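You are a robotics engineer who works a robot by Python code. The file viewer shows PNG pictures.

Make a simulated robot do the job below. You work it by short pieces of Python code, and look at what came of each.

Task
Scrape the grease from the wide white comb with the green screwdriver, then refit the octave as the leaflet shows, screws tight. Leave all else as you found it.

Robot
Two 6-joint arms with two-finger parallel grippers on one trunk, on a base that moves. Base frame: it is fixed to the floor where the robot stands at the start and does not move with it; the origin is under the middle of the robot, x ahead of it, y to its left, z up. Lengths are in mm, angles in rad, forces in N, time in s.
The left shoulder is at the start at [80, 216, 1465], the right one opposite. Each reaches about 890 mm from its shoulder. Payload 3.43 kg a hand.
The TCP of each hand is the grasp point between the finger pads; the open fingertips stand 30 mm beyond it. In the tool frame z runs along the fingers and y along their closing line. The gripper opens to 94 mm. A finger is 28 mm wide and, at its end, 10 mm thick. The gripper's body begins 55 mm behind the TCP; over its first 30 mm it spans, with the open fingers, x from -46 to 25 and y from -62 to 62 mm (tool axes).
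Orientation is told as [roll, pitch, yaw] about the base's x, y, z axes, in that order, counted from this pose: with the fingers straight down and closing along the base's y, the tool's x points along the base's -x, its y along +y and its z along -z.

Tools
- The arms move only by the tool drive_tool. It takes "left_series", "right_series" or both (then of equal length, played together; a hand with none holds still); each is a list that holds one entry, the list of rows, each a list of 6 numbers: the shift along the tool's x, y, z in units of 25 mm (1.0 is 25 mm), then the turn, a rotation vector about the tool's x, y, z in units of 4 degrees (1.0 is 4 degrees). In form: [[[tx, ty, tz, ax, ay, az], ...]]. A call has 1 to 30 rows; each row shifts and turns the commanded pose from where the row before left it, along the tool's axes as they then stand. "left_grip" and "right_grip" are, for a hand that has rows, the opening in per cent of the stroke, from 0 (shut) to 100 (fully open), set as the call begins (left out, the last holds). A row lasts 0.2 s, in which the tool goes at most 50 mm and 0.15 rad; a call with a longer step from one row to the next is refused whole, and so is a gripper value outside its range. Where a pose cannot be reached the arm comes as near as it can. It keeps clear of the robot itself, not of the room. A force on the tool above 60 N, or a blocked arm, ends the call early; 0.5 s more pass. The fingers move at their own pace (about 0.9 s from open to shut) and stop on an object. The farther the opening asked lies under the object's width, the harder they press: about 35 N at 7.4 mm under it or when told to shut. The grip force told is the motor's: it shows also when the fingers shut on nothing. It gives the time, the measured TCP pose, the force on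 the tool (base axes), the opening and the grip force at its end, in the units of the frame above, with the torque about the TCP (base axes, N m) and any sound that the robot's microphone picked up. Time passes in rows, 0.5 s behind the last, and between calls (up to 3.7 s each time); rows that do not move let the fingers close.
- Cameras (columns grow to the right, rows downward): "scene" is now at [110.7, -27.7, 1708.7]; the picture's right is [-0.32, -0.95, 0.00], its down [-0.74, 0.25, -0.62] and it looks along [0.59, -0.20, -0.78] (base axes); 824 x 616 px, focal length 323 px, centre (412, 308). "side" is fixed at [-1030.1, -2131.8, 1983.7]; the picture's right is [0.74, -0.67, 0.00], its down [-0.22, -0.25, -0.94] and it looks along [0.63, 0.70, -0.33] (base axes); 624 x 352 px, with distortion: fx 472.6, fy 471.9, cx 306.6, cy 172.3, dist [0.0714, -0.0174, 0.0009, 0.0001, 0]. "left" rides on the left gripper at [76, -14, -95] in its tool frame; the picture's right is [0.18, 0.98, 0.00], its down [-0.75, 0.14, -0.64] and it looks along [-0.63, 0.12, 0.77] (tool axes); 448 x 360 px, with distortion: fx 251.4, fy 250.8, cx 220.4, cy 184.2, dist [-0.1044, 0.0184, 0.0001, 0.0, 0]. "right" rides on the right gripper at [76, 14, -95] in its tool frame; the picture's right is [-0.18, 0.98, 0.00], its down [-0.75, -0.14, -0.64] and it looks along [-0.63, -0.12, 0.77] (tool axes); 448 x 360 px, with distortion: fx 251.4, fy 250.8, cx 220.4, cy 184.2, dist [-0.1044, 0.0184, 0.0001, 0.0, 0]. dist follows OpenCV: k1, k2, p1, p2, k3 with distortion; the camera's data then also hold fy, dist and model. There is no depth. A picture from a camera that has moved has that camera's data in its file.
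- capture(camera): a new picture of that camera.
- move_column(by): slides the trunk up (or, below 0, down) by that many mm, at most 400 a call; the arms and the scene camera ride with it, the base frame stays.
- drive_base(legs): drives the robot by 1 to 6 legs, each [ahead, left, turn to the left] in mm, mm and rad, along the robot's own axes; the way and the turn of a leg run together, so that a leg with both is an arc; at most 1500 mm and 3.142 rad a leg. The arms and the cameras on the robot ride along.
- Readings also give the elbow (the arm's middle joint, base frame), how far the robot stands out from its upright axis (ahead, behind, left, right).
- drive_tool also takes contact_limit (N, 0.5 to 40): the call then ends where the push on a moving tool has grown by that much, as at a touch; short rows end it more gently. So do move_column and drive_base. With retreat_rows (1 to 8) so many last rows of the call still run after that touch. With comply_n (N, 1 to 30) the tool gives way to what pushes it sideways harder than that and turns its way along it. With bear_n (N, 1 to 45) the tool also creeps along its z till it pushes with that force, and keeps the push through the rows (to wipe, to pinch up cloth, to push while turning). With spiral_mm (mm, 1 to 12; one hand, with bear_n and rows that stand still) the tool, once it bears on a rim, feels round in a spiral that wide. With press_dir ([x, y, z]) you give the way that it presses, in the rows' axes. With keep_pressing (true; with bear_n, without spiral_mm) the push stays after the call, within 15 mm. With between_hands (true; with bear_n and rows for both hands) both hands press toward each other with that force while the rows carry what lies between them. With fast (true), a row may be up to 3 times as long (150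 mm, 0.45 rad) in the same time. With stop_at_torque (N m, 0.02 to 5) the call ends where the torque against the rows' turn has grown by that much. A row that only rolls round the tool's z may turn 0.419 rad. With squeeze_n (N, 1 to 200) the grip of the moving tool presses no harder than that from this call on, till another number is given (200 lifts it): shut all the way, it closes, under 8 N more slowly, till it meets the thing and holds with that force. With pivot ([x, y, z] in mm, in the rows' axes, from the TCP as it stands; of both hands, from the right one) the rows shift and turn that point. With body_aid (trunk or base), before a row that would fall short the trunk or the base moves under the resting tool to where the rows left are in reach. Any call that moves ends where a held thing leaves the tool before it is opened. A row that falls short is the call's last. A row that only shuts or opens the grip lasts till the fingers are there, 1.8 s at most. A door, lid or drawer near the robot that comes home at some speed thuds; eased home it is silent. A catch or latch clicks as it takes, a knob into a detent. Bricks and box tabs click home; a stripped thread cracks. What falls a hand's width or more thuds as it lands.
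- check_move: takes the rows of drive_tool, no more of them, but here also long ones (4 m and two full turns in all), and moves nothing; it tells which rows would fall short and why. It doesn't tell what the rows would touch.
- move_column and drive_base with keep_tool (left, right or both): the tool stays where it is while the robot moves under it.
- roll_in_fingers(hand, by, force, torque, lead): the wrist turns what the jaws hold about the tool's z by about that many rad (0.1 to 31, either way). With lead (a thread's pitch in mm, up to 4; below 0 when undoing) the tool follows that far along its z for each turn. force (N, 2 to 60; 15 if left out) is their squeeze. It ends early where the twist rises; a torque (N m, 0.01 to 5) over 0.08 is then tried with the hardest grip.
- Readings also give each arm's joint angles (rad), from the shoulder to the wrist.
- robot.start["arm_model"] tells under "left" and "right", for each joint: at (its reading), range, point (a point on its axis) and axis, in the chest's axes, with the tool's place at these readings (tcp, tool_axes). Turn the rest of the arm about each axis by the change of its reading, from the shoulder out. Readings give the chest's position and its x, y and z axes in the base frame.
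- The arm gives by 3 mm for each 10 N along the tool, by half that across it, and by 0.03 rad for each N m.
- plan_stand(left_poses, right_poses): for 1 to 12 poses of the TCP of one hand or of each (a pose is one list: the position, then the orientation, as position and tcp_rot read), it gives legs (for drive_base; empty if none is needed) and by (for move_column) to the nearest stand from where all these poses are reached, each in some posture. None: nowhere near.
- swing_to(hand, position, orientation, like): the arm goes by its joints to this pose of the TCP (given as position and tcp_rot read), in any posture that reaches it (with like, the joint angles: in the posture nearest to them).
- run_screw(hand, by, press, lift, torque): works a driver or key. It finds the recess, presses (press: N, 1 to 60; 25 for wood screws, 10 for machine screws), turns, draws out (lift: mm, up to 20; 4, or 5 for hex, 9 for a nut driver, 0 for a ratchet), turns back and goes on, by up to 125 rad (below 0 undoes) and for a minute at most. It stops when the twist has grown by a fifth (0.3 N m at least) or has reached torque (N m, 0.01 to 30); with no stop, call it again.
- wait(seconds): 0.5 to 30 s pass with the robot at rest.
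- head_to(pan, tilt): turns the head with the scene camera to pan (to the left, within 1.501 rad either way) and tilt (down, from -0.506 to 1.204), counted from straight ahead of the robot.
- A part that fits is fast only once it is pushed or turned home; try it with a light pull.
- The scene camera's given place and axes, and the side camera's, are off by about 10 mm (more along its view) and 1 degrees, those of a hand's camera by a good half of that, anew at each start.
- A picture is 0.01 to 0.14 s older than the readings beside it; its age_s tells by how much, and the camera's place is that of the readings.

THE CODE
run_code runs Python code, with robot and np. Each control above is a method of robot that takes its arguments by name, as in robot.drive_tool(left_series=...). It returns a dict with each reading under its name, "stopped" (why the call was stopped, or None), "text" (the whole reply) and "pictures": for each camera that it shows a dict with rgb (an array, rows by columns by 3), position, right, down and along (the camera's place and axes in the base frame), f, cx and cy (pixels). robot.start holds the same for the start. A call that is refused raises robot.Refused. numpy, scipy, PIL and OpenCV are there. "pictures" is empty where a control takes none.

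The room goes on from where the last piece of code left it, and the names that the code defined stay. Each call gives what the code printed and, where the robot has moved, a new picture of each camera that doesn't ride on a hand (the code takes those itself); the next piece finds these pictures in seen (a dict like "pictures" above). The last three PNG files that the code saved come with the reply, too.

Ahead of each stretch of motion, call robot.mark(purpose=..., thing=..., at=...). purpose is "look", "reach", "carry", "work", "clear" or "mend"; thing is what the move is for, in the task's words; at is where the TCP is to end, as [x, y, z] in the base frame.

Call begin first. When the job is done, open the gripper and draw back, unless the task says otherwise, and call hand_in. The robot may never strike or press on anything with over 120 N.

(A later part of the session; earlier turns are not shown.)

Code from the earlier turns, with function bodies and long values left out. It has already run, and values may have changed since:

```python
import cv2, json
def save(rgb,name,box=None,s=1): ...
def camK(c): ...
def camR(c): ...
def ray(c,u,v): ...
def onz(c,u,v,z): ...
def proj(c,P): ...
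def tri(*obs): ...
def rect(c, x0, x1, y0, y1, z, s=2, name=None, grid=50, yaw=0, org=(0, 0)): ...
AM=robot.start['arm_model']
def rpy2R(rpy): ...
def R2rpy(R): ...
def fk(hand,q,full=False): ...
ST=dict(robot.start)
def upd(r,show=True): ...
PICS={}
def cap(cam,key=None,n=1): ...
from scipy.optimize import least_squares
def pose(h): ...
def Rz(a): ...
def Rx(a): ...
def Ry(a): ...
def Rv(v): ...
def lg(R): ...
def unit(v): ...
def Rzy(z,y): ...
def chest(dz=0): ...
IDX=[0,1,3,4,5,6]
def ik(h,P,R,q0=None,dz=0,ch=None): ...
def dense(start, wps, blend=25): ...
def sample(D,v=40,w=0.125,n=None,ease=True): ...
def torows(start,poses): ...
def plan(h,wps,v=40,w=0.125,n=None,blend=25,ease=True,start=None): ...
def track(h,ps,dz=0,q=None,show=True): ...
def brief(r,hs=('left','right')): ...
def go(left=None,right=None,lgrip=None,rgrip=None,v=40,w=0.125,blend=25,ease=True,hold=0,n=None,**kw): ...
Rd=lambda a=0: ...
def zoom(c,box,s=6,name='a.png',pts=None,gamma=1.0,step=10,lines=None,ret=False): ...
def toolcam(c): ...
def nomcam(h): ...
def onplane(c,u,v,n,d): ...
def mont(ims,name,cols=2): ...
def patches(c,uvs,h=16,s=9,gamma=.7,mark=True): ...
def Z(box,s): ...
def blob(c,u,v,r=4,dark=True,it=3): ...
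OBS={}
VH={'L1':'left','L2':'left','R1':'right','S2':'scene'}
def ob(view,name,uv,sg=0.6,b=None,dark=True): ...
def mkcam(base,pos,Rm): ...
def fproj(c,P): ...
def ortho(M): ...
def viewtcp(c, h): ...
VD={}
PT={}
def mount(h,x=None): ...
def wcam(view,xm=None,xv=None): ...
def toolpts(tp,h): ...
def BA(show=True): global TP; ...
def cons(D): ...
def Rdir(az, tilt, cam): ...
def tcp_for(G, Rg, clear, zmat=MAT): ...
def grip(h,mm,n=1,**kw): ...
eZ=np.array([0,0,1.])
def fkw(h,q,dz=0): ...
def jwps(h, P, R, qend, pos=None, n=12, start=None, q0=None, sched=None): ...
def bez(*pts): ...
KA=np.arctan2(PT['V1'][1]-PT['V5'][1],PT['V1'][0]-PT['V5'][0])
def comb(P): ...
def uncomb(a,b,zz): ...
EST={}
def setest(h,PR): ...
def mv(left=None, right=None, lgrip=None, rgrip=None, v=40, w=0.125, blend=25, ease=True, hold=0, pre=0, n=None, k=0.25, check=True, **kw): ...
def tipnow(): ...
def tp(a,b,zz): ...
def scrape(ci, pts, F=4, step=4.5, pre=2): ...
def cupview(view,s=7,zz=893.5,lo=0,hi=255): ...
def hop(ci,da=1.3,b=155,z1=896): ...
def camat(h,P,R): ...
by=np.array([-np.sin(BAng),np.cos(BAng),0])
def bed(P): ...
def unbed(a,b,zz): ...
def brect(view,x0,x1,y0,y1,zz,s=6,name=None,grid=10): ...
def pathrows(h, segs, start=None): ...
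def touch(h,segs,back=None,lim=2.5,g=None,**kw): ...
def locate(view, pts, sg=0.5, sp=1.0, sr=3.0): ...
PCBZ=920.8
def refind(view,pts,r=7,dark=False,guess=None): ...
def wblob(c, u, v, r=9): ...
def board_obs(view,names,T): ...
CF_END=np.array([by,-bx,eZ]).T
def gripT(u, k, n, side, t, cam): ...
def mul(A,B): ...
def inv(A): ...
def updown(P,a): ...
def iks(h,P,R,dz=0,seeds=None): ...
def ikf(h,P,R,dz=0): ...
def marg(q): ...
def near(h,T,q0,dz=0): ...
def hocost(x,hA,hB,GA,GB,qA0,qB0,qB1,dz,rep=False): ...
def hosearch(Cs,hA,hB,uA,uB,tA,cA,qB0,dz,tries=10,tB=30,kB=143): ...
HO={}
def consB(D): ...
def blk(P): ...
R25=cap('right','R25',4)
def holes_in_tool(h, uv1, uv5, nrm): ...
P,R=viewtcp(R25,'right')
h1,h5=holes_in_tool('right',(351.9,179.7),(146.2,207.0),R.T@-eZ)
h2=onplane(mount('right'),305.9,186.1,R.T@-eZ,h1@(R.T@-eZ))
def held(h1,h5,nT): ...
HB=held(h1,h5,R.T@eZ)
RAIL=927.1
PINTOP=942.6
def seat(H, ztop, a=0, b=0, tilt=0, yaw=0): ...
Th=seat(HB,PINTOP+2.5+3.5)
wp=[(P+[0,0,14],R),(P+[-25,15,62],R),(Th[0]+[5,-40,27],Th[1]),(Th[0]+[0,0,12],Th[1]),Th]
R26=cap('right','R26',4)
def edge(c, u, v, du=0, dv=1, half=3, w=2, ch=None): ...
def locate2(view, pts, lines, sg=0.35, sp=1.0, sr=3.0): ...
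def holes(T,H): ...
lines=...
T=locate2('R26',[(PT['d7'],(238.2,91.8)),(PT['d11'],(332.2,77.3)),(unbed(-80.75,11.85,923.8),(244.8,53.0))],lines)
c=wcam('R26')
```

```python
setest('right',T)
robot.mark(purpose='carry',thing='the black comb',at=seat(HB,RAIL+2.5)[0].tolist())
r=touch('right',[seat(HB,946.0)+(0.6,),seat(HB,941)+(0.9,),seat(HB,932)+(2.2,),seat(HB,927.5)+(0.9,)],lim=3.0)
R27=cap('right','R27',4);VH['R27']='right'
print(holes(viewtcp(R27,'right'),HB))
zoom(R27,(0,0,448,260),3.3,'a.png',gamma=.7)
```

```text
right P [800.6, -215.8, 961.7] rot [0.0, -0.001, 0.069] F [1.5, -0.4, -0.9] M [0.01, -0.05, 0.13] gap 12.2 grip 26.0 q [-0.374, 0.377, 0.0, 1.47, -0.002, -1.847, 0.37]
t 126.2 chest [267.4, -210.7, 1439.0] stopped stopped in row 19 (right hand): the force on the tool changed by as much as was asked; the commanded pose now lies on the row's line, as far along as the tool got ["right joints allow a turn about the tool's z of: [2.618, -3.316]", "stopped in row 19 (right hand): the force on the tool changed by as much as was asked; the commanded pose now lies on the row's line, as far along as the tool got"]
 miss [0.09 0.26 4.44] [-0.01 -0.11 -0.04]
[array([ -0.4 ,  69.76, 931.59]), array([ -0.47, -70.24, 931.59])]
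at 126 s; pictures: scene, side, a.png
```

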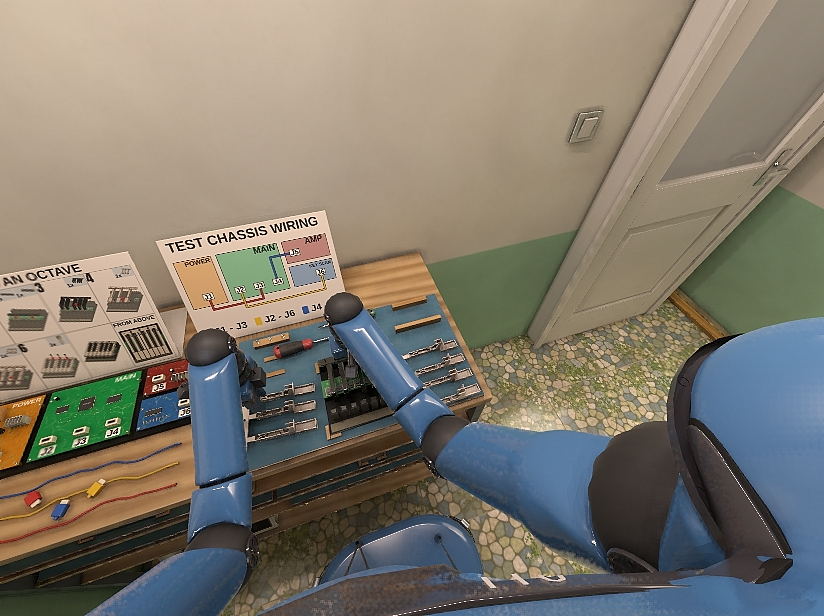

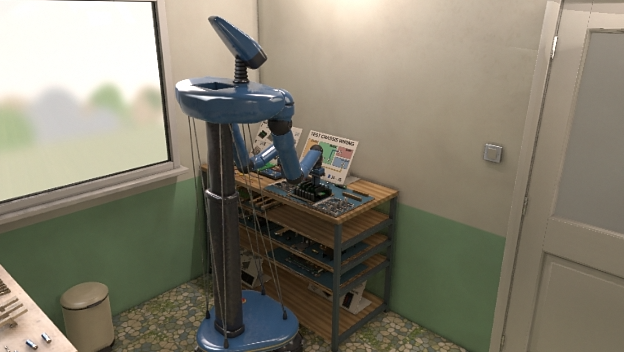

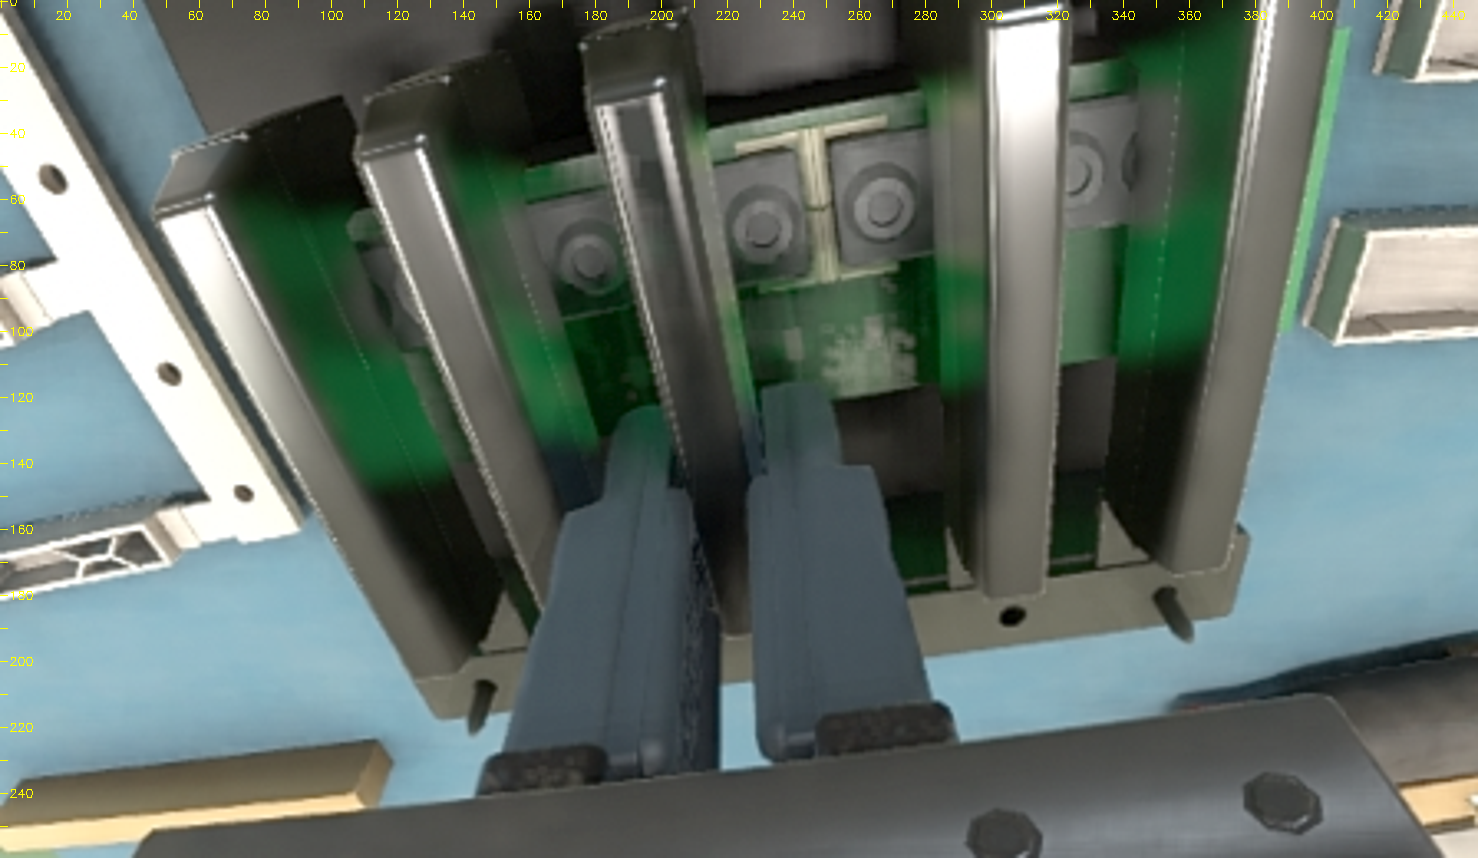

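```python
def bedloc(view,T0,pts=(),ln=()):
    c=camat(VH[view],*T0);lines=[]
    for val,zz,b in ln:
        u,v=fproj(c,unbed(val,b,zz))[0];lines.append((0,val,zz,edge(PICS[view],u,v,w=1)))
    return locate2(view,list(pts),lines)
z=Z((0,0),3.3)
T=bedloc('R27',viewtcp(R27,'right'),[(unbed(-80.75,11.85,923.8),z(819,208)),(PT['V2']+[0.5,0.6,0],blob(R27,*z(169,374),5)),(PT['V1']+[0.5,0.6,0],blob(R27,*z(244,494),5))],[(-47.5,PCBZ,20),(-47.5,PCBZ,55)])
print(holes(T,HB));setest('right',T)
robot.mark(purpose='work',thing='the black comb',at=(T[0]+[0,0,-2]).tolist())
r=touch('right',[(T[0]+[0,0,-6],T[1],0.7)],lim=8.0)
R28=cap('right','R28',4);VH['R28']='right'
print(holes(viewtcp(R28,'right'),HB))
mont([zoom(R27,(220,40,390,210),4.5,gamma=.7,ret=True),zoom(R28,(220,40,390,210),4.5,gamma=.7,ret=True)],'a.png')
```

```text
R27 dv [-0.46  0.64 -0.12  1.45  0.33 -2.06] res [[0.0, -0.0], [-0.0, -0.1], [0.0, 0.0]] lines [-0.   -0.14] sd [0.21 0.19 0.41 2.46 2.85 1.57]
[array([ -0.66,  70.38, 931.58]), array([ -1.02, -69.62, 931.37])]
right P [800.9, -216.2, 961.5] rot [0.0, 0.0, 0.066] F [0.2, 0.4, 1.1] M [-0.04, -0.03, 0.0] gap 12.2 grip 25.7 q [-0.372, 0.379, 0.0, 1.466, -0.002, -1.843, 0.37]
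t 128.1 chest [268.4, -210.5, 1438.8] stopped stopped in row 7 (right hand): the force on the tool changed by as much as was asked; the commanded pose now lies on the row's line, as far along as the tool got ["right joints allow a turn about the tool's z of: [2.618, -3.316]", "stopped in row 7 (right hand): the force on the tool changed by as much as was asked; the commanded pose now lies on the row's line, as far along as the tool got"]
 miss [ 1.29 -0.52  6.3 ] [-0.1  -0.02 -0.06]
[array([  0.05,  69.21, 931.33]), array([ -0.37, -70.78, 931.32])]
at 128 s; pictures: scene, side, a.png
```

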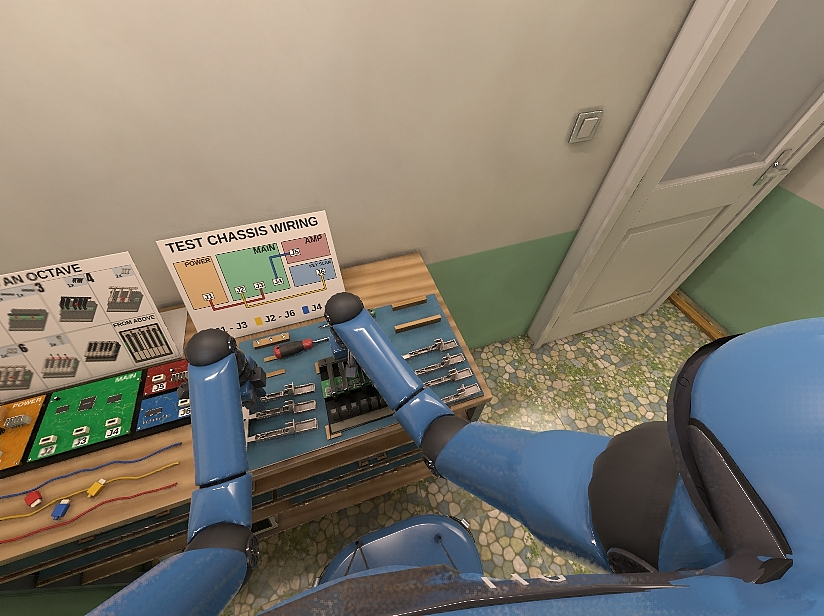

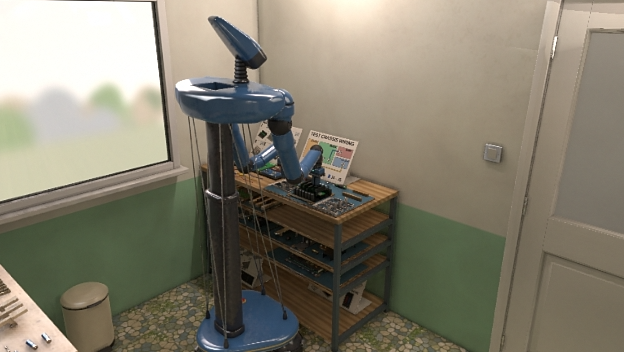

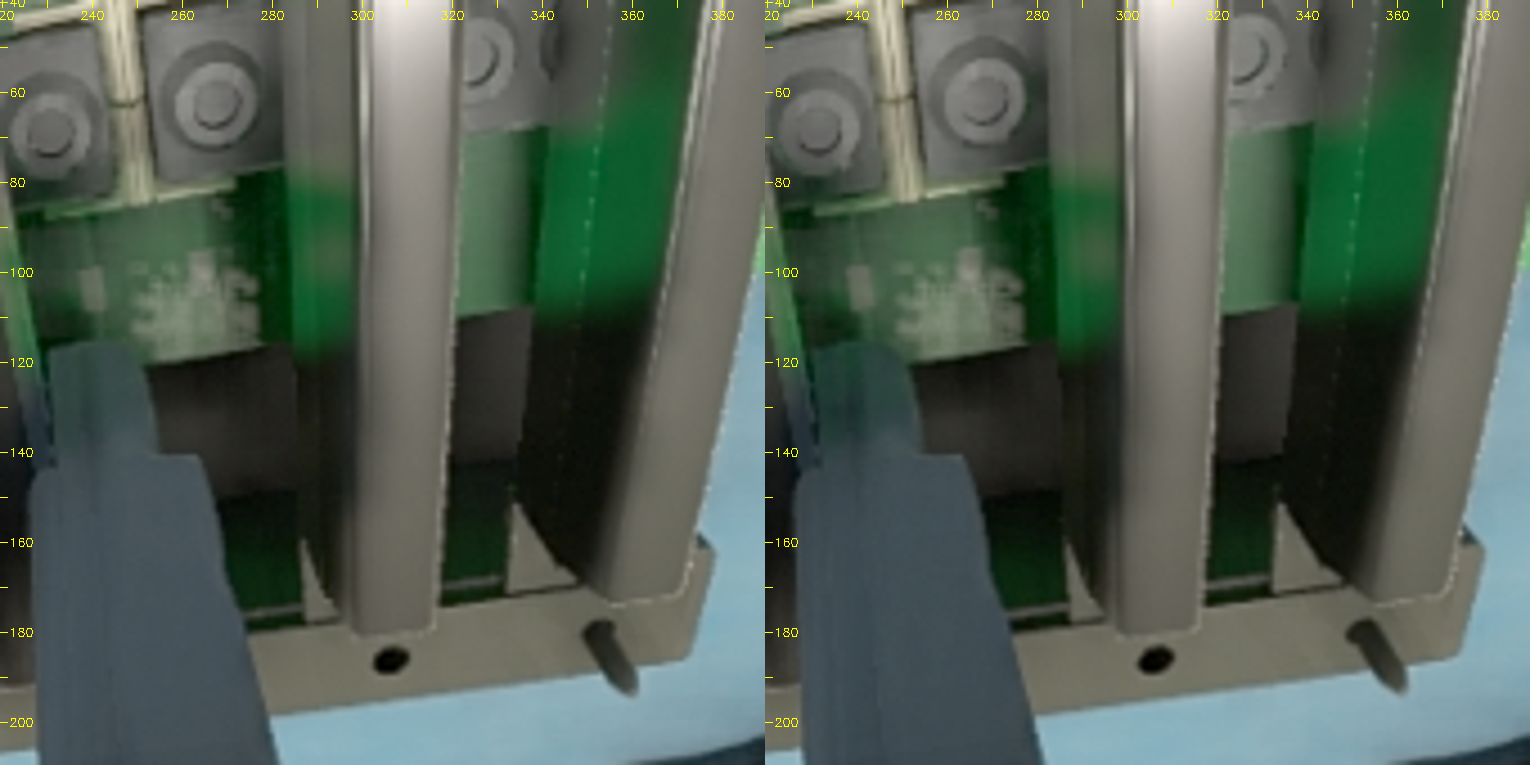

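```python
KEYTOP=940.0;CEND=(unbed(0,0,KEYTOP),CF_END)
na=np.arctan2(PT['N1'][1]-PT['N5'][1],PT['N1'][0]-PT['N5'][0]);CN=updown(PT['N3'],na);CW=updown(PT['V3'],KA)
L17=cap('left','L17',3);VH['L17']='left';print([np.round(np.array(blob(L17,*OBS[('L16','N%d'%i)][:2],7))-OBS[('L16','N%d'%i)][:2],1) for i in(1,3,5)])
qR=np.array(ST['right_joint angles'])
for dz in(0,45):
    o=hosearch(CN,'left','right',5.5,0,0,-1,qR,dz,14,kB=141);HO[('n',dz)]=o
    print('narrow',dz,'J %.2f'%o[0],o[1][0],'k',o[1][1][:,1],'n',o[1][1][:,2],'qa',o[2],'qb',o[3],'zmin',o[4],'qA0',o[5],'qB1',o[6])
    o=hosearch(CW,'right','left',18.5,23.4,25,1,np.array([0,0.2,0,1.5,0,-1.7,0.]),dz,14);HO[('w',dz)]=o
    print('wide',dz,'J %.2f'%o[0],o[1][0],'k',o[1][1][:,1],'n',o[1][1][:,2],'qa',o[2],'qb',o[3],'zmin',o[4],'qA0',o[5],'qB1',o[6])
mont([rect(wcam(v),-85,85,-175,15,905,4,grid=10,yaw=na,org=PT['N3'][:2]) for v in('L16','L2')],'a.png',2)
```

```text
[array([ 0.3, -0.3]), array([ 0.3, -0.4]), array([ 0. , -0.5])]
narrow 0 J 4.17 [ 832.32  -47.6  1176.33] k [-0.98 -0.01  0.19] n [ 0.07 -0.96  0.27] qa [ 0.31  0.32  0.    1.43  1.9  -1.81 -2.68] qb [-0.59  0.02  0.    2.36  0.45 -1.21  1.28] zmin 1097.3970237219944 qA0 [-0.04  0.17  0.    1.65 -0.   -1.82 -1.6 ] qB1 [-0.66 -0.14  0.    2.04 -0.31 -1.47  0.62]
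wide 0 J 3.83 [ 883.57 -314.54 1125.71] k [-0.97 -0.22  0.12] n [-0.13  0.85  0.51] qa [ 0.32  0.19  0.    1.26  2.   -1.55  0.23] qb [-0.71  0.06  0.    2.16  0.16 -1.18  1.25] zmin 1005.0199849891684 qA0 [ 0.21  0.16  0.    1.6   0.44 -1.84 -1.7 ] qB1 [-0.77 -0.07  0.    1.97 -0.36 -1.51  0.72]
narrow 45 J 4.15 [ 799.47  -53.25 1071.59] k [-0.77 -0.01  0.63] n [ 0.18 -0.96  0.2 ] qa [ 0.34  0.21  0.    1.23  1.75 -1.81 -2.53] qb [-0.49  0.02  0.    2.17  0.66 -1.33  1.5 ] zmin 1005.294414494782 qA0 [-0.04  0.16  0.    1.52 -0.   -1.68 -1.6 ] qB1 [-0.66 -0.16  0.    1.91 -0.32 -1.33  0.67]
wide 45 J 3.80 [ 883.67 -314.28 1113.91] k [-0.94 -0.24  0.24] n [-0.11  0.89  0.45] qa [ 0.35  0.22  0.    1.13  1.89 -1.6   0.23] qb [-0.69  0.02  0.    2.07  0.23 -1.08  1.32] zmin 1005.099021947004 qA0 [ 0.21  0.16  0.    1.46  0.43 -1.72 -1.76] qB1 [-0.77 -0.09  0.    1.84 -0.36 -1.37  0.77]
at 128 s; pictures: a.png
```

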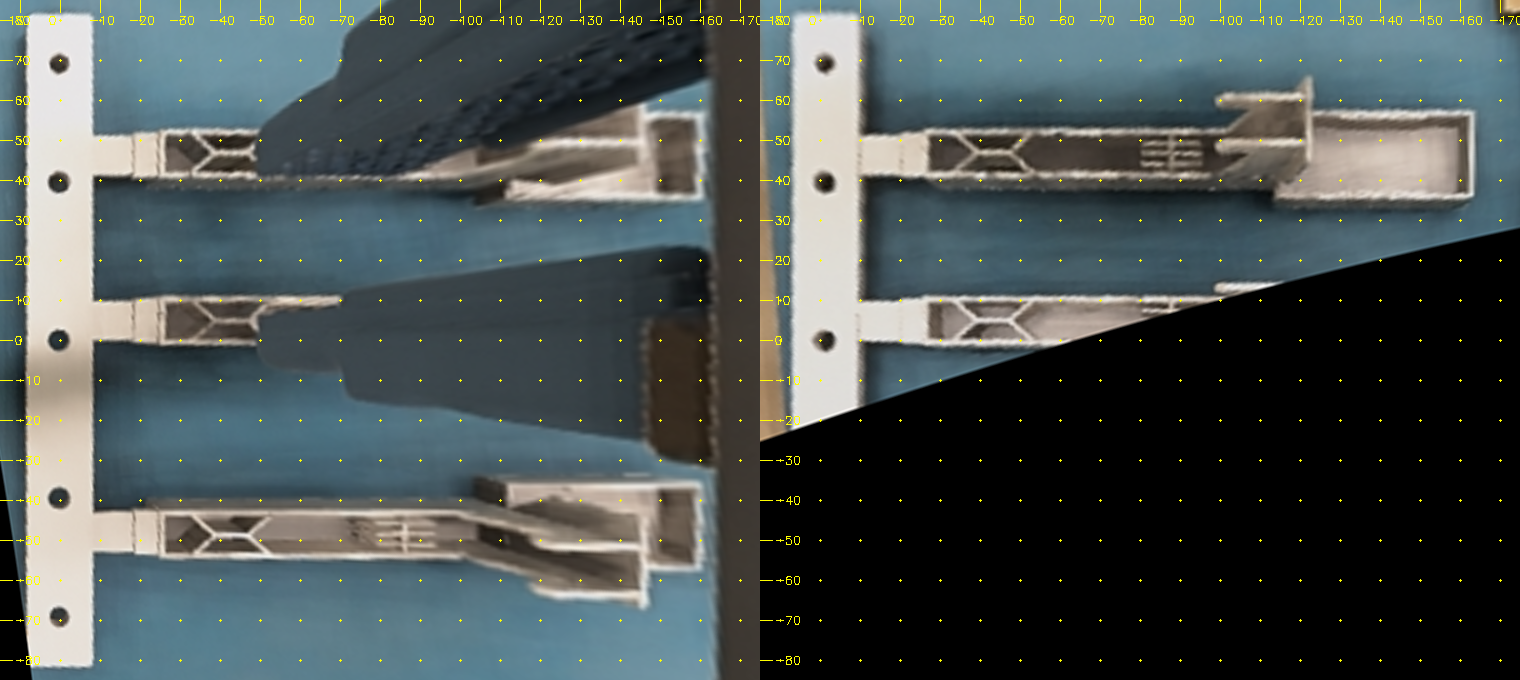

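```python
setest('right',(viewtcp(R28,'right')[0],viewtcp(R28,'right')[1]))
robot.mark(purpose='clear',thing='the black comb',at=(EST['right'][0]+[0,0,45]).tolist())
grip('right',18.5)
GA=gripT(5.0,50,-2.0,-1,0,-1);TA=mul(CN,GA);print(TA[0])
robot.mark(purpose='reach',thing='the narrow white comb',at=TA[0].tolist())
touch('left',[(TA[0]+[0,0,18],TA[1],14),(TA[0],TA[1],8)],lim=4)
grip('left',0,squeeze_n=200)
L18=cap('left','L18',3);VH['L18']='left'
zoom(L18,(0,0,448,260),3.3,'a.png',gamma=.9,pts=fproj(wcam('L18'),np.array([PT['N%d'%i] for i in range(1,6)])))
R29=cap('right','R29',3);zoom(R29,(0,0,448,260),3.3,'b.png',gamma=.7)
```

```text
right P [800.4, -216.5, 959.4] rot [-0.002, 0.0, 0.066] F [0.4, -0.2, 0.0] M [0.0, -0.01, -0.02] gap 18.4 grip 0.0 q [-0.374, 0.377, 0.0, 1.468, -0.002, -1.845, 0.372]
t 128.8 chest [268.4, -210.4, 1438.9] stopped None ['left_mean force: [-0.4, 0.19, 0.04]', 'right_mean force: [0.14, -0.09, 0.21]', "right joints allow a turn about the tool's z of: [2.618, -3.316]"]
[747.14  17.99 923.7 ]
left P [747.4, 17.6, 923.9] rot [0.002, -0.002, -1.574] F [-0.5, 0.6, -0.7] M [0.01, -0.02, -0.01] gap 25.2 grip 0.1 q [-0.044, 0.164, 0.0, 1.653, 0.002, -1.815, -1.595]
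t 131.2 chest [268.4, -210.5, 1438.9] stopped None ["left joints allow a turn about the tool's z of: [1.396, -4.538]"]
 miss [ 0.26 -0.39  0.2 ] [-0.12 -0.11  0.12]
left P [747.6, 17.7, 923.4] rot [0.002, -0.002, -1.576] F [-0.5, 0.7, 0.0] M [0.05, 0.01, 0.01] gap 11.6 grip 35.3 q [-0.044, 0.164, 0.0, 1.651, 0.002, -1.815, -1.597]
t 132.2 chest [268.6, -210.5, 1438.9] stopped None ['left_mean force: [0.22, 0.11, -0.07]', 'right_mean force: [-0.03, -0.02, 0.0]', "left joints allow a turn about the tool's z of: [1.396, -4.538]"]
at 132 s; pictures: scene, side, a.png, b.png
```

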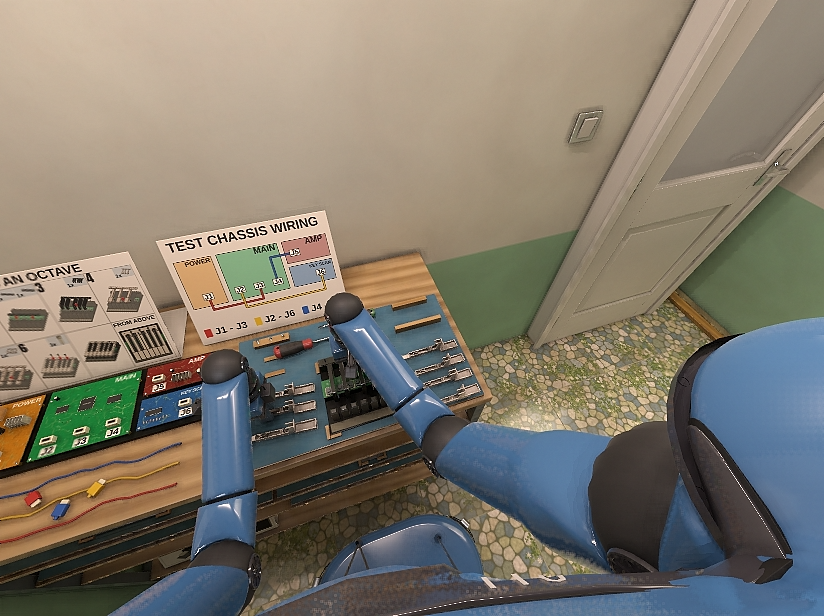

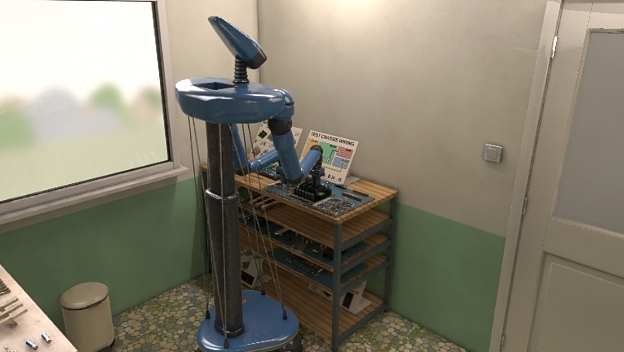

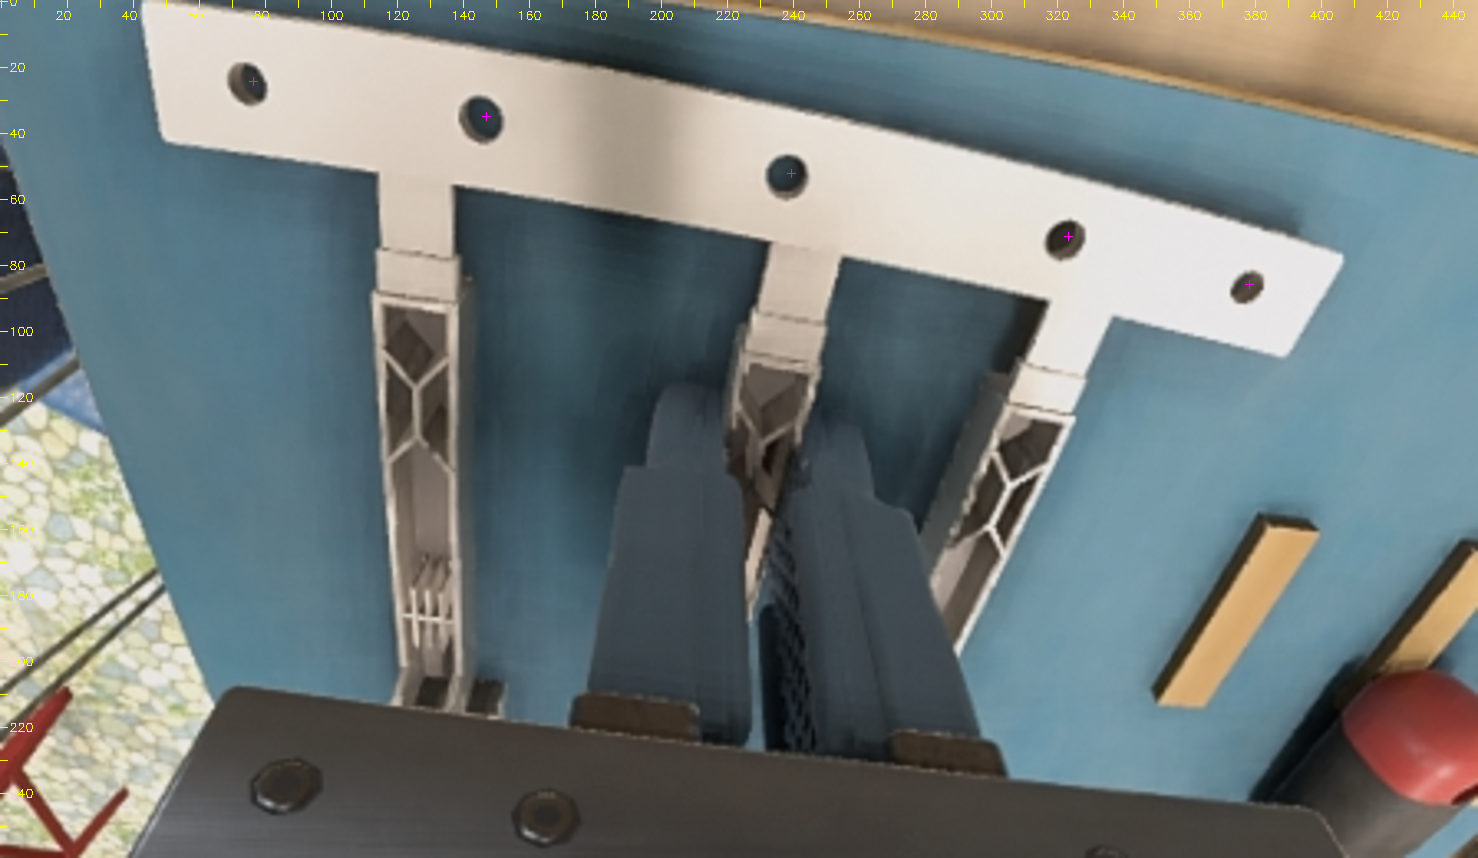

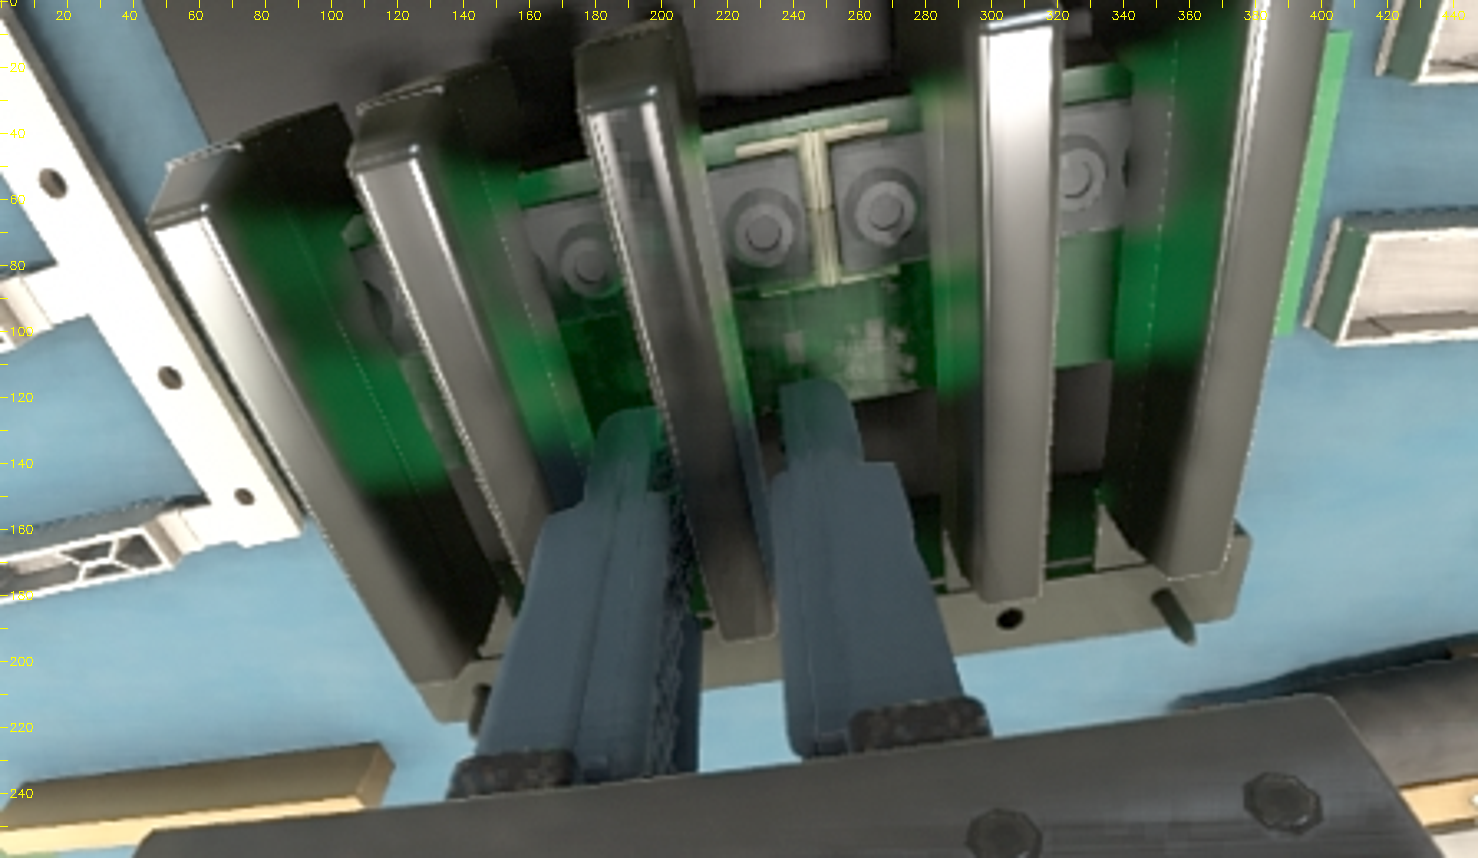

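```python
z=Z((0,0),3.3)
PL_,RL_=viewtcp(L18,'left');nT=RL_.T@-eZ
uv1=blob(L18,*z(1247,286),8);uv5=blob(L18,*z(247,83),9)
h1,h5=holes_in_tool('left',uv1,uv5,RL_.T@-eZ);print(PL_+RL_@h1,PL_+RL_@h5)
Hh=held(h1,h5,nT);HAn=(Hh[0]+Hh[1][:,2]*9.9,Hh[1])   # comb frame (key-top plane) in the left tool
print(inv(HAn)[0],GA[0])
robot.mark(purpose='carry',thing='the narrow white comb',at=(PL_+[0,0,45]).tolist())
r=robot.move_column(by=45);upd(r,False);brief(r)
L19=cap('left','L19',2);VH['L19']='left';R30=cap('right','R30',3);VH['R30']='right'
print(np.array(blob(L19,*uv1,8))-uv1,np.array(blob(L19,*uv5,9))-uv5)
setest('left',viewtcp(L19,'left'));setest('right',viewtcp(R30,'right'))
CH=HO[('n',45)][1]
GBn=gripT(0,141.5,-2.4,1,np.radians(30),1)
TAh=mul(CH,inv(HAn));TBh=mul(CH,GBn);TBp=(TBh[0]-TBh[1][:,2]*45,TBh[1])
qa=near('left',TAh,None);qb=near('right',TBp,None);print(qa,qb,marg(qa),marg(qb))
def combpts(C): return np.array([C[0]+C[1]@[u,k,n] for u in(-82,82) for k,n in((-8,0),(163,0),(110,-40))])
def handpts(T): return np.array([T[0]+T[1]@p for p in([0,0,30],[100,0,-105],[-46,62,-70],[-46,-62,-70],[25,62,-55],[25,-62,-55],[0,0,-205])])
PA0=EST['left'][0]
wl=jwps('left',*TAh,qa,pos=bez(PA0,PA0+[10,0,90],TAh[0]+[0,20,0],TAh[0]),start=EST['left'],sched=lambda t:t**1.4)
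wr=jwps('right',*TBp,qb,start=EST['right'],pos=bez(EST['right'][0],EST['right'][0]+[-30,0,50],TBp[0]-TBp[1][:,2]*60,TBp[0]))
n=max(len(plan('left',wl,blend=8,w=.135,start=EST['left'])[0]),len(plan('right',wr,blend=8,w=.135,start=EST['right'])[0]))
rl,pl=plan('left',wl,n=n,blend=8,w=.135,start=EST['left']);rr,pr=plan('right',wr,n=n,blend=8,w=.135,start=EST['right'])
track('left',pl);track('right',pr)
for a,b in zip(pl,pr):
    cp=combpts(mul(a,HAn));hb=handpts(b)
    print(a[0],b[0],'comb zmin %.0f'%cp[:,2].min(),'A zmin %.0f'%handpts(a)[:,2].min(),'B zmin %.0f'%hb[:,2].min(),'B n-dist %.0f'%min((hb-mul(a,HAn)[0])@mul(a,HAn)[1][:,2]),'d %.0f'%np.linalg.norm(cp[:,None]-hb[None],axis=2).min())
print(robot.check_move(left_series=[rl],right_series=[rr])['text'])
```

```text
[811.9   67.25 903.28] [671.9   67.99 903.28]
[  4.66  49.91 -30.18] [  5.   50.  -31.3]
left P [746.2, 17.4, 968.0] rot [0.0, 0.0, -1.574] F [0.1, -0.3, -0.4] M [0.01, 0.02, 0.03] gap 11.6 grip 34.6 q [-0.044, 0.162, 0.0, 1.66, 0.0, -1.82, -1.595]
right P [800.1, -216.0, 1005.7] rot [-0.002, 0.0, 0.066] F [0.0, 0.3, -0.9] M [0.02, -0.01, 0.02] gap 18.4 grip 0.1 q [-0.374, 0.377, 0.0, 1.473, -0.002, -1.85, 0.37]
t 133.4 chest [268.6, -210.5, 1480.3] stopped None []
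[0.4 0.3] [-0.25  0.  ]
[ 0.34  0.2   0.    1.25  1.75 -1.8  -2.51] [-0.4  -0.02  0.    2.3   0.71 -1.45  1.51] 0.20340190789370882 0.26321607562559857
left rows 17 ik err 22.1 margin 0.00 dq 0.13 q [ 0.34  0.2   0.    1.25  1.75 -1.8  -2.51]
right rows 17 ik err 0.0 margin 0.13 dq 0.09 q [-0.4  -0.02  0.    2.3   0.71 -1.45  1.51]
[748.25  16.66 988.15] [ 796.56 -215.83 1011.3 ] comb zmin 954 A zmin 958 B zmin 981 B n-dist -246 d 118
[ 750.8    15.03 1012.75] [ 789.2  -214.71 1023.26] comb zmin 973 A zmin 983 B zmin 993 B n-dist -202 d 107
[ 752.51   12.92 1030.18] [ 780.23 -212.42 1037.6 ] comb zmin 985 A zmin 1001 B zmin 1008 B n-dist -162 d 98
[ 753.81   10.52 1044.12] [ 769.99 -209.01 1053.77] comb zmin 991 A zmin 1016 B zmin 1025 B n-dist -122 d 91
[ 754.83    7.91 1055.55] [ 758.99 -204.71 1071.01] comb zmin 995 A zmin 1029 B zmin 1042 B n-dist -82 d 88
[ 755.62    5.14 1064.88] [ 747.48 -199.62 1088.92] comb zmin 996 A zmin 1041 B zmin 1061 B n-dist -42 d 87
[ 756.26    2.28 1072.72] [ 735.68 -193.69 1107.15] comb zmin 996 A zmin 1051 B zmin 1080 B n-dist -4 d 89
[ 756.79   -0.62 1079.46] [ 723.98 -186.96 1125.06] comb zmin 996 A zmin 1060 B zmin 1099 B n-dist 6 d 93
[ 757.2    -3.55 1084.98] [ 712.75 -179.6  1142.12] comb zmin 995 A zmin 1068 B zmin 1117 B n-dist 15 d 99
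[ 757.51   -6.48 1089.31] [ 702.18 -171.73 1158.  ] comb zmin 994 A zmin 1060 B zmin 1134 B n-dist 26 d 105
[ 757.77   -9.4  1093.06] [ 692.6  -163.36 1172.22] comb zmin 994 A zmin 1051 B zmin 1150 B n-dist 37 d 107
[ 757.94  -12.28 1095.76] [ 684.54 -154.52 1183.92] comb zmin 994 A zmin 1043 B zmin 1163 B n-dist 49 d 106
[ 758.07  -15.11 1097.84] [ 678.32 -145.36 1192.59] comb zmin 995 A zmin 1036 B zmin 1173 B n-dist 60 d 100
[ 758.16  -17.88 1099.37] [ 674.   -135.97 1198.16] comb zmin 997 A zmin 1029 B zmin 1180 B n-dist 53 d 95
[ 758.21  -20.57 1100.12] [ 671.86 -126.41 1200.21] comb zmin 1000 A zmin 1023 B zmin 1176 B n-dist 45 d 92
[ 758.23  -22.68 1100.5 ] [ 672.38 -118.69 1198.24] comb zmin 1004 A zmin 1018 B zmin 1168 B n-dist 39 d 90
[ 758.24  -23.61 1100.66] [ 672.63 -115.3  1197.34] comb zmin 1005 A zmin 1016 B zmin 1165 B n-dist 36 d 90
left hand would fall short: row 3, 4, 5 (row 3: joint 5 at its end (1 is at the shoulder); short by 4.0 mm and 0.017 rad; another posture of the arm reaches the last pose; with body_aid the robot looks for a place from which the rows are in reach)
at 133 s; pictures: scene, side
```

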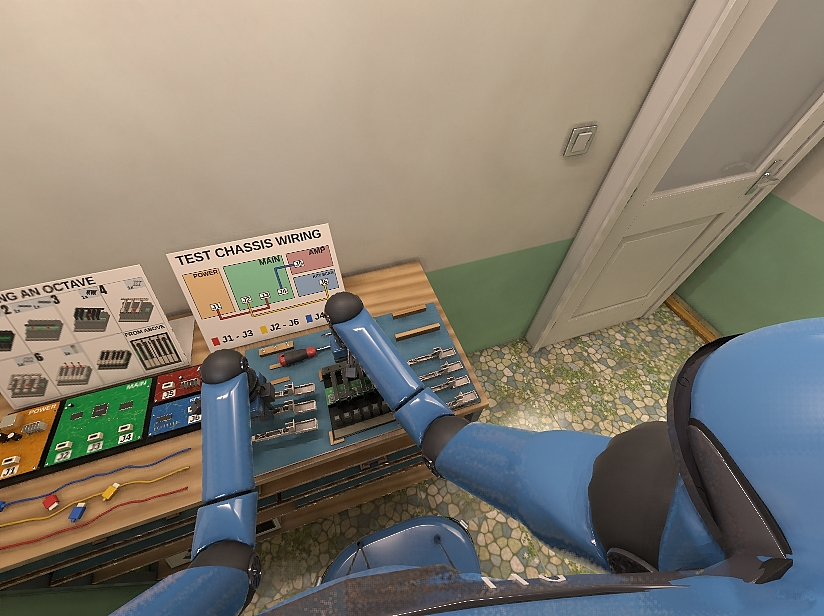

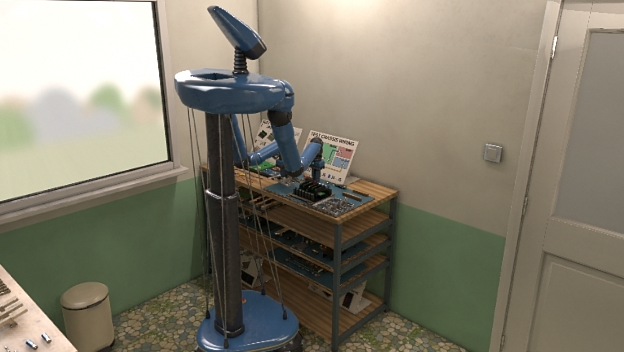

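```python
print(HAn, CH, TAh, TBh, TBp)
print(np.array(AM['left']['range']))
```

```text
(array([49.97, -4.69, 30.09]), array([[-0., -1.,  0.],
       [ 1., -0., -0.],
       [ 0.,  0.,  1.]])) (array([ 799.47,  -53.25, 1071.59]), array([[ 0.61, -0.77,  0.18],
       [ 0.27, -0.01, -0.96],
       [ 0.75,  0.63,  0.2 ]])) (array([ 758.24,  -23.61, 1100.66]), array([[ 0.77,  0.61,  0.18],
       [ 0.01,  0.27, -0.96],
       [-0.63,  0.75,  0.2 ]])) (array([ 682.94,  -77.48, 1175.24]), array([[-0.76,  0.61,  0.23],
       [ 0.47,  0.27,  0.84],
       [ 0.45,  0.75, -0.49]])) (array([ 672.63, -115.3 , 1197.34]), array([[-0.76,  0.61,  0.23],
       [ 0.47,  0.27,  0.84],
       [ 0.45,  0.75, -0.49]]))
[[-1.87  1.87]
 [-1.15  2.16]
 [ 0.    0.  ]
 [ 0.03  2.57]
 [-2.86  2.86]
 [-2.01  2.01]
 [-3.    3.  ]]
at 133 s; pictures: none, as the robot has not moved
```

```python
qa=np.array([.34,.2,0,1.25,1.75,-1.8,-2.51]); qa,e,m=ik('left',*TAh,qa);print(qa,e,m)
qb=np.array([-.4,-.02,0,2.3,.71,-1.45,1.51]); qb,e,m=ik('right',*TBp,qb);print(qb,e,m)
wl=jwps('left',*TAh,qa,start=EST['left'],n=16)
q0=np.array(ST['left_joint angles'],float)
for T in wl:
    q0,e,m=ik('left',*T,q0)
    C=mul(T,HAn);cp=combpts(C);hp=handpts(T)
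    print(np.round(T[0]),'e %.1f m %.2f'%(e,m),'comb zmin %.0f'%cp[:,2].min(),np.round(cp[np.argmin(cp[:,2])]),'hand zmin %.0f'%hp[:,2].min(),np.round(q0,2))
print(np.round(combpts(mul(EST['left'],HAn))))
```

```text
[ 0.34  0.2   0.    1.25  1.75 -1.8  -2.51] 2.1347006263193025e-11 0.20363537448496238
[-0.4  -0.02  0.    2.3   0.71 -1.45  1.51] 3.625364015953386e-12 0.26314927887068285
[744.   5. 962.] e 0.0 m 0.19 comb zmin 924 [824.  54. 924.] hand zmin 932 [-0.02  0.16  0.    1.64  0.11 -1.82 -1.65]
[742.  -7. 958.] e 0.0 m 0.19 comb zmin 916 [824.  34. 916.] hand zmin 929 [ 0.    0.17  0.    1.61  0.22 -1.82 -1.71]
[740. -18. 957.] e 0.0 m 0.19 comb zmin 909 [663.  41. 909.] hand zmin 929 [ 0.02  0.17  0.    1.59  0.33 -1.82 -1.76]
[738. -29. 958.] e 0.0 m 0.19 comb zmin 903 [665.  28. 903.] hand zmin 931 [ 0.05  0.17  0.    1.56  0.44 -1.82 -1.82]
[738. -39. 962.] e 0.0 m 0.19 comb zmin 899 [667.  14. 899.] hand zmin 936 [ 0.07  0.17  0.    1.53  0.55 -1.82 -1.88]
[737. -48. 968.] e 0.0 m 0.19 comb zmin 897 [671.   1. 897.] hand zmin 944 [ 0.1   0.18  0.    1.51  0.66 -1.81 -1.94]
[738. -55. 975.] e 0.0 m 0.19 comb zmin 897 [675. -13. 897.] hand zmin 954 [ 0.12  0.18  0.    1.48  0.77 -1.81 -1.99]
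[739. -61. 985.] e 0.0 m 0.20 comb zmin 900 [680. -27. 900.] hand zmin 966 [ 0.14  0.18  0.    1.46  0.88 -1.81 -2.05]
[740. -65. 996.] e 0.0 m 0.20 comb zmin 906 [687. -40. 906.] hand zmin 978 [ 0.17  0.18  0.    1.43  0.99 -1.81 -2.11]
[ 742.  -66. 1009.] e 0.0 m 0.20 comb zmin 913 [694. -51. 913.] hand zmin 978 [ 0.19  0.19  0.    1.41  1.1  -1.81 -2.17]
[ 745.  -65. 1023.] e 0.0 m 0.20 comb zmin 923 [702. -62. 923.] hand zmin 980 [ 0.22  0.19  0.    1.38  1.21 -1.81 -2.22]
[ 748.  -62. 1038.] e 0.0 m 0.20 comb zmin 936 [712. -70. 936.] hand zmin 984 [ 0.24  0.19  0.    1.35  1.32 -1.81 -2.28]
[ 751.  -57. 1053.] e 0.0 m 0.20 comb zmin 951 [722. -76. 951.] hand zmin 990 [ 0.26  0.19  0.    1.33  1.42 -1.81 -2.34]
[ 753.  -48. 1069.] e 0.0 m 0.20 comb zmin 967 [733. -79. 967.] hand zmin 998 [ 0.29  0.2   0.    1.3   1.53 -1.81 -2.4 ]
[ 756.  -37. 1085.] e 0.0 m 0.20 comb zmin 986 [744. -79. 986.] hand zmin 1007 [ 0.31  0.2   0.    1.28  1.64 -1.8  -2.45]
[ 758.  -24. 1101.] e 0.0 m 0.20 comb zmin 1005 [ 756.  -75. 1005.] hand zmin 1016 [ 0.34  0.2   0.    1.25  1.75 -1.8  -2.51]
[[660.  75. 937.]
 [659. -96. 937.]
 [659. -43. 977.]
 [824.  75. 937.]
 [823. -96. 937.]
 [823. -43. 977.]]
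at 133 s; pictures: none, as the robot has not moved
```

```python
RG={h:np.array(AM[h]['range']) for h in('left','right')}
def optpath(h,qend,pen,n=16,start=None,q0=None,Tend=None,mm=0.1,wlen=1.0,dz=0):
    q0=np.array(ST[h+'_joint angles'] if q0 is None else q0,float);S=EST[h] if start is None else start
    q0,e,m=ik(h,*S,q0,dz);ts=np.linspace(0,1,n+1)[1:]
    def qs(x):
        o=[]
        for t in ts:
            q=q0+(qend-q0)*t;q=q.copy();q[IDX]+=x[:6]*np.sin(np.pi*t)+x[6:12]*np.sin(2*np.pi*t)+x[12:]*np.sin(3*np.pi*t);o.append(q)
        return o
    def f(x):
        Q=qs(x);Ts=[fkw(h,q,dz) for q in Q];r=[]
        Ps=np.array([S[0]]+[T[0] for T in Ts]);r+=list((np.diff(Ps,axis=0)*0.1*wlen).ravel())
        r+=list((np.diff(Ps,2,axis=0)*0.3).ravel())
        Rs=[S[1]]+[T[1] for T in Ts]
        for a,b in zip(Rs[:-1],Rs[1:]): r+=list(lg(a.T@b)*20)
        for t,T,q in zip(ts,Ts,Q):
            r+=list(np.atleast_1d(pen(t,T)))
            r+=list(300*np.maximum(0,mm-np.minimum(q[IDX]-RG[h][IDX,0],RG[h][IDX,1]-q[IDX])))
        return np.r_[r,x*2]
    s=least_squares(f,np.zeros(18),max_nfev=40)
    Q=qs(s.x);Ts=[fkw(h,q,dz) for q in Q]
    if Tend is not None: Ts[-1]=Tend
    return Ts,Q
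def penL(t,T):
    cp=combpts(mul(T,HAn));return np.maximum(0,min(937+130*t,968)-cp[:,2])*1.0
wl,Ql=optpath('left',qa,penL,Tend=TAh)
for T,q in zip(wl,Ql):
    cp=combpts(mul(T,HAn));print(np.round(T[0]),'zmin %.0f'%cp[:,2].min(),np.round(q,2))
```

```text
[748.  14. 984.] zmin 947 [-0.01  0.16  0.    1.71  0.09 -1.85 -1.63]
[ 749.   12. 1000.] zmin 956 [ 0.03  0.16  0.    1.76  0.18 -1.88 -1.66]
[ 749.   10. 1015.] zmin 963 [ 0.07  0.16  0.    1.79  0.28 -1.89 -1.69]
[ 750.    7. 1028.] zmin 968 [ 0.11  0.15  0.    1.82  0.38 -1.9  -1.72]
[ 751.    5. 1039.] zmin 970 [ 0.15  0.15  0.    1.84  0.49 -1.89 -1.76]
[ 752.    2. 1047.] zmin 971 [ 0.19  0.14  0.    1.84  0.61 -1.87 -1.8 ]
[ 753.   -1. 1055.] zmin 971 [ 0.23  0.13  0.    1.83  0.73 -1.84 -1.85]
[ 754.   -3. 1061.] zmin 970 [ 0.27  0.12  0.    1.8   0.86 -1.81 -1.91]
[ 754.   -6. 1067.] zmin 970 [ 0.31  0.12  0.    1.76  0.98 -1.78 -1.97]
[ 755.   -8. 1073.] zmin 971 [ 0.34  0.12  0.    1.71  1.11 -1.76 -2.04]
[ 756.  -10. 1078.] zmin 974 [ 0.36  0.12  0.    1.65  1.23 -1.75 -2.12]
[ 756.  -13. 1082.] zmin 977 [ 0.37  0.13  0.    1.58  1.34 -1.74 -2.2 ]
[ 756.  -16. 1087.] zmin 982 [ 0.37  0.14  0.    1.5   1.45 -1.75 -2.28]
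[ 757.  -19. 1091.] zmin 988 [ 0.36  0.16  0.    1.42  1.56 -1.76 -2.36]
[ 757.  -22. 1096.] zmin 996 [ 0.35  0.18  0.    1.34  1.66 -1.78 -2.43]
[ 758.  -24. 1101.] zmin 1005 [ 0.34  0.2   0.    1.25  1.75 -1.8  -2.51]
at 133 s; pictures: none, as the robot has not moved
```

```python
N=18
rl,pl_=plan('left',wl,n=N,start=EST['left']);rr,pr_=plan('right',wr,n=N,start=EST['right'])
print(track('left',pl_),track('right',pr_))
def dense_comb(C): return np.array([C[0]+C[1]@[u,k,n] for u in np.linspace(-82,82,7) for k,n in((-8,0),(40,0),(80,0),(120,0),(163,0),(110,-40))])
def hand_dense(T):
    L=[[0,s*y,z] for s in(1,-1) for y,z in((30,30),(32,0),(35,-30))]+[[x,y,z] for x in(-46,0,25) for y in(-62,0,62) for z in(-55,-85)]+[[x,y,z] for x in(56,100) for y in(-35,35) for z in(-75,-115)]+[[x,y,z] for x,y in((45,0),(-45,0),(0,45),(0,-45)) for z in(-130,-180,-230)]
    return np.array([T[0]+T[1]@p for p in L])
from scipy.spatial.distance import cdist
for a,b in zip(pl_,pr_):
    print(np.round(a[0]),np.round(b[0]),'%.0f %.0f'%(cdist(dense_comb(mul(a,HAn)),hand_dense(b)).min(),cdist(hand_dense(a),hand_dense(b)).min()),'zmin %.0f'%hand_dense(b)[:,2].min())
print(np.abs(np.array(rl)).max(0),np.abs(np.array(rr)).max(0))
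print(robot.check_move(left_series=[rl],right_series=[rr])['text'])
```

```text
left rows 18 ik err 0.0 margin 0.11 dq 0.11 q [ 0.34  0.2   0.    1.25  1.75 -1.8  -2.51]
right rows 18 ik err 0.0 margin 0.13 dq 0.09 q [-0.4  -0.02  0.    2.3   0.71 -1.45  1.51]
(array([ 0.34,  0.2 ,  0.  ,  1.25,  1.75, -1.8 , -2.51]), 3.168340130291101e-10, 0.1114378702074792) (array([-0.4 , -0.02,  0.  ,  2.3 ,  0.71, -1.45,  1.51]), 1.0029579355482805e-10, 0.12503214983008126)
[747.  15. 978.] [ 797. -216. 1011.] 89 129 zmin 980
[748.  12. 998.] [ 790. -215. 1022.] 76 133 zmin 990
[ 749.   10. 1015.] [ 782. -213. 1035.] 69 136 zmin 1001
[ 750.    7. 1029.] [ 772. -210. 1050.] 64 141 zmin 1015
[ 751.    5. 1039.] [ 762. -206. 1066.] 61 146 zmin 1029
[ 752.    2. 1048.] [ 751. -201. 1083.] 57 153 zmin 1045
[ 752.   -0. 1055.] [ 740. -196. 1100.] 51 147 zmin 1060
[ 753.   -3. 1060.] [ 729. -190. 1117.] 46 144 zmin 1077
[ 754.   -5. 1065.] [ 718. -183. 1133.] 42 142 zmin 1092
[ 755.   -7. 1070.] [ 708. -176. 1149.] 40 143 zmin 1107
[ 755.   -9. 1075.] [ 699. -169. 1163.] 39 144 zmin 1121
[ 756.  -11. 1079.] [ 690. -161. 1176.] 39 145 zmin 1134
[ 756.  -13. 1083.] [ 683. -152. 1186.] 40 144 zmin 1145
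[ 756.  -16. 1087.] [ 677. -144. 1194.] 39 142 zmin 1153
[ 757.  -19. 1091.] [ 674. -135. 1199.] 38 138 zmin 1158
[ 757.  -21. 1095.] [ 672. -126. 1200.] 37 131 zmin 1161
[ 758.  -23. 1099.] [ 672. -118. 1198.] 36 123 zmin 1160
[ 758.  -24. 1101.] [ 673. -115. 1197.] 36 119 zmin 1157
[0.23 0.12 0.77 0.85 1.46 0.54] [0.5  0.41 0.64 0.92 0.53 0.79]
every row is in reach
at 133 s; pictures: scene, side
```

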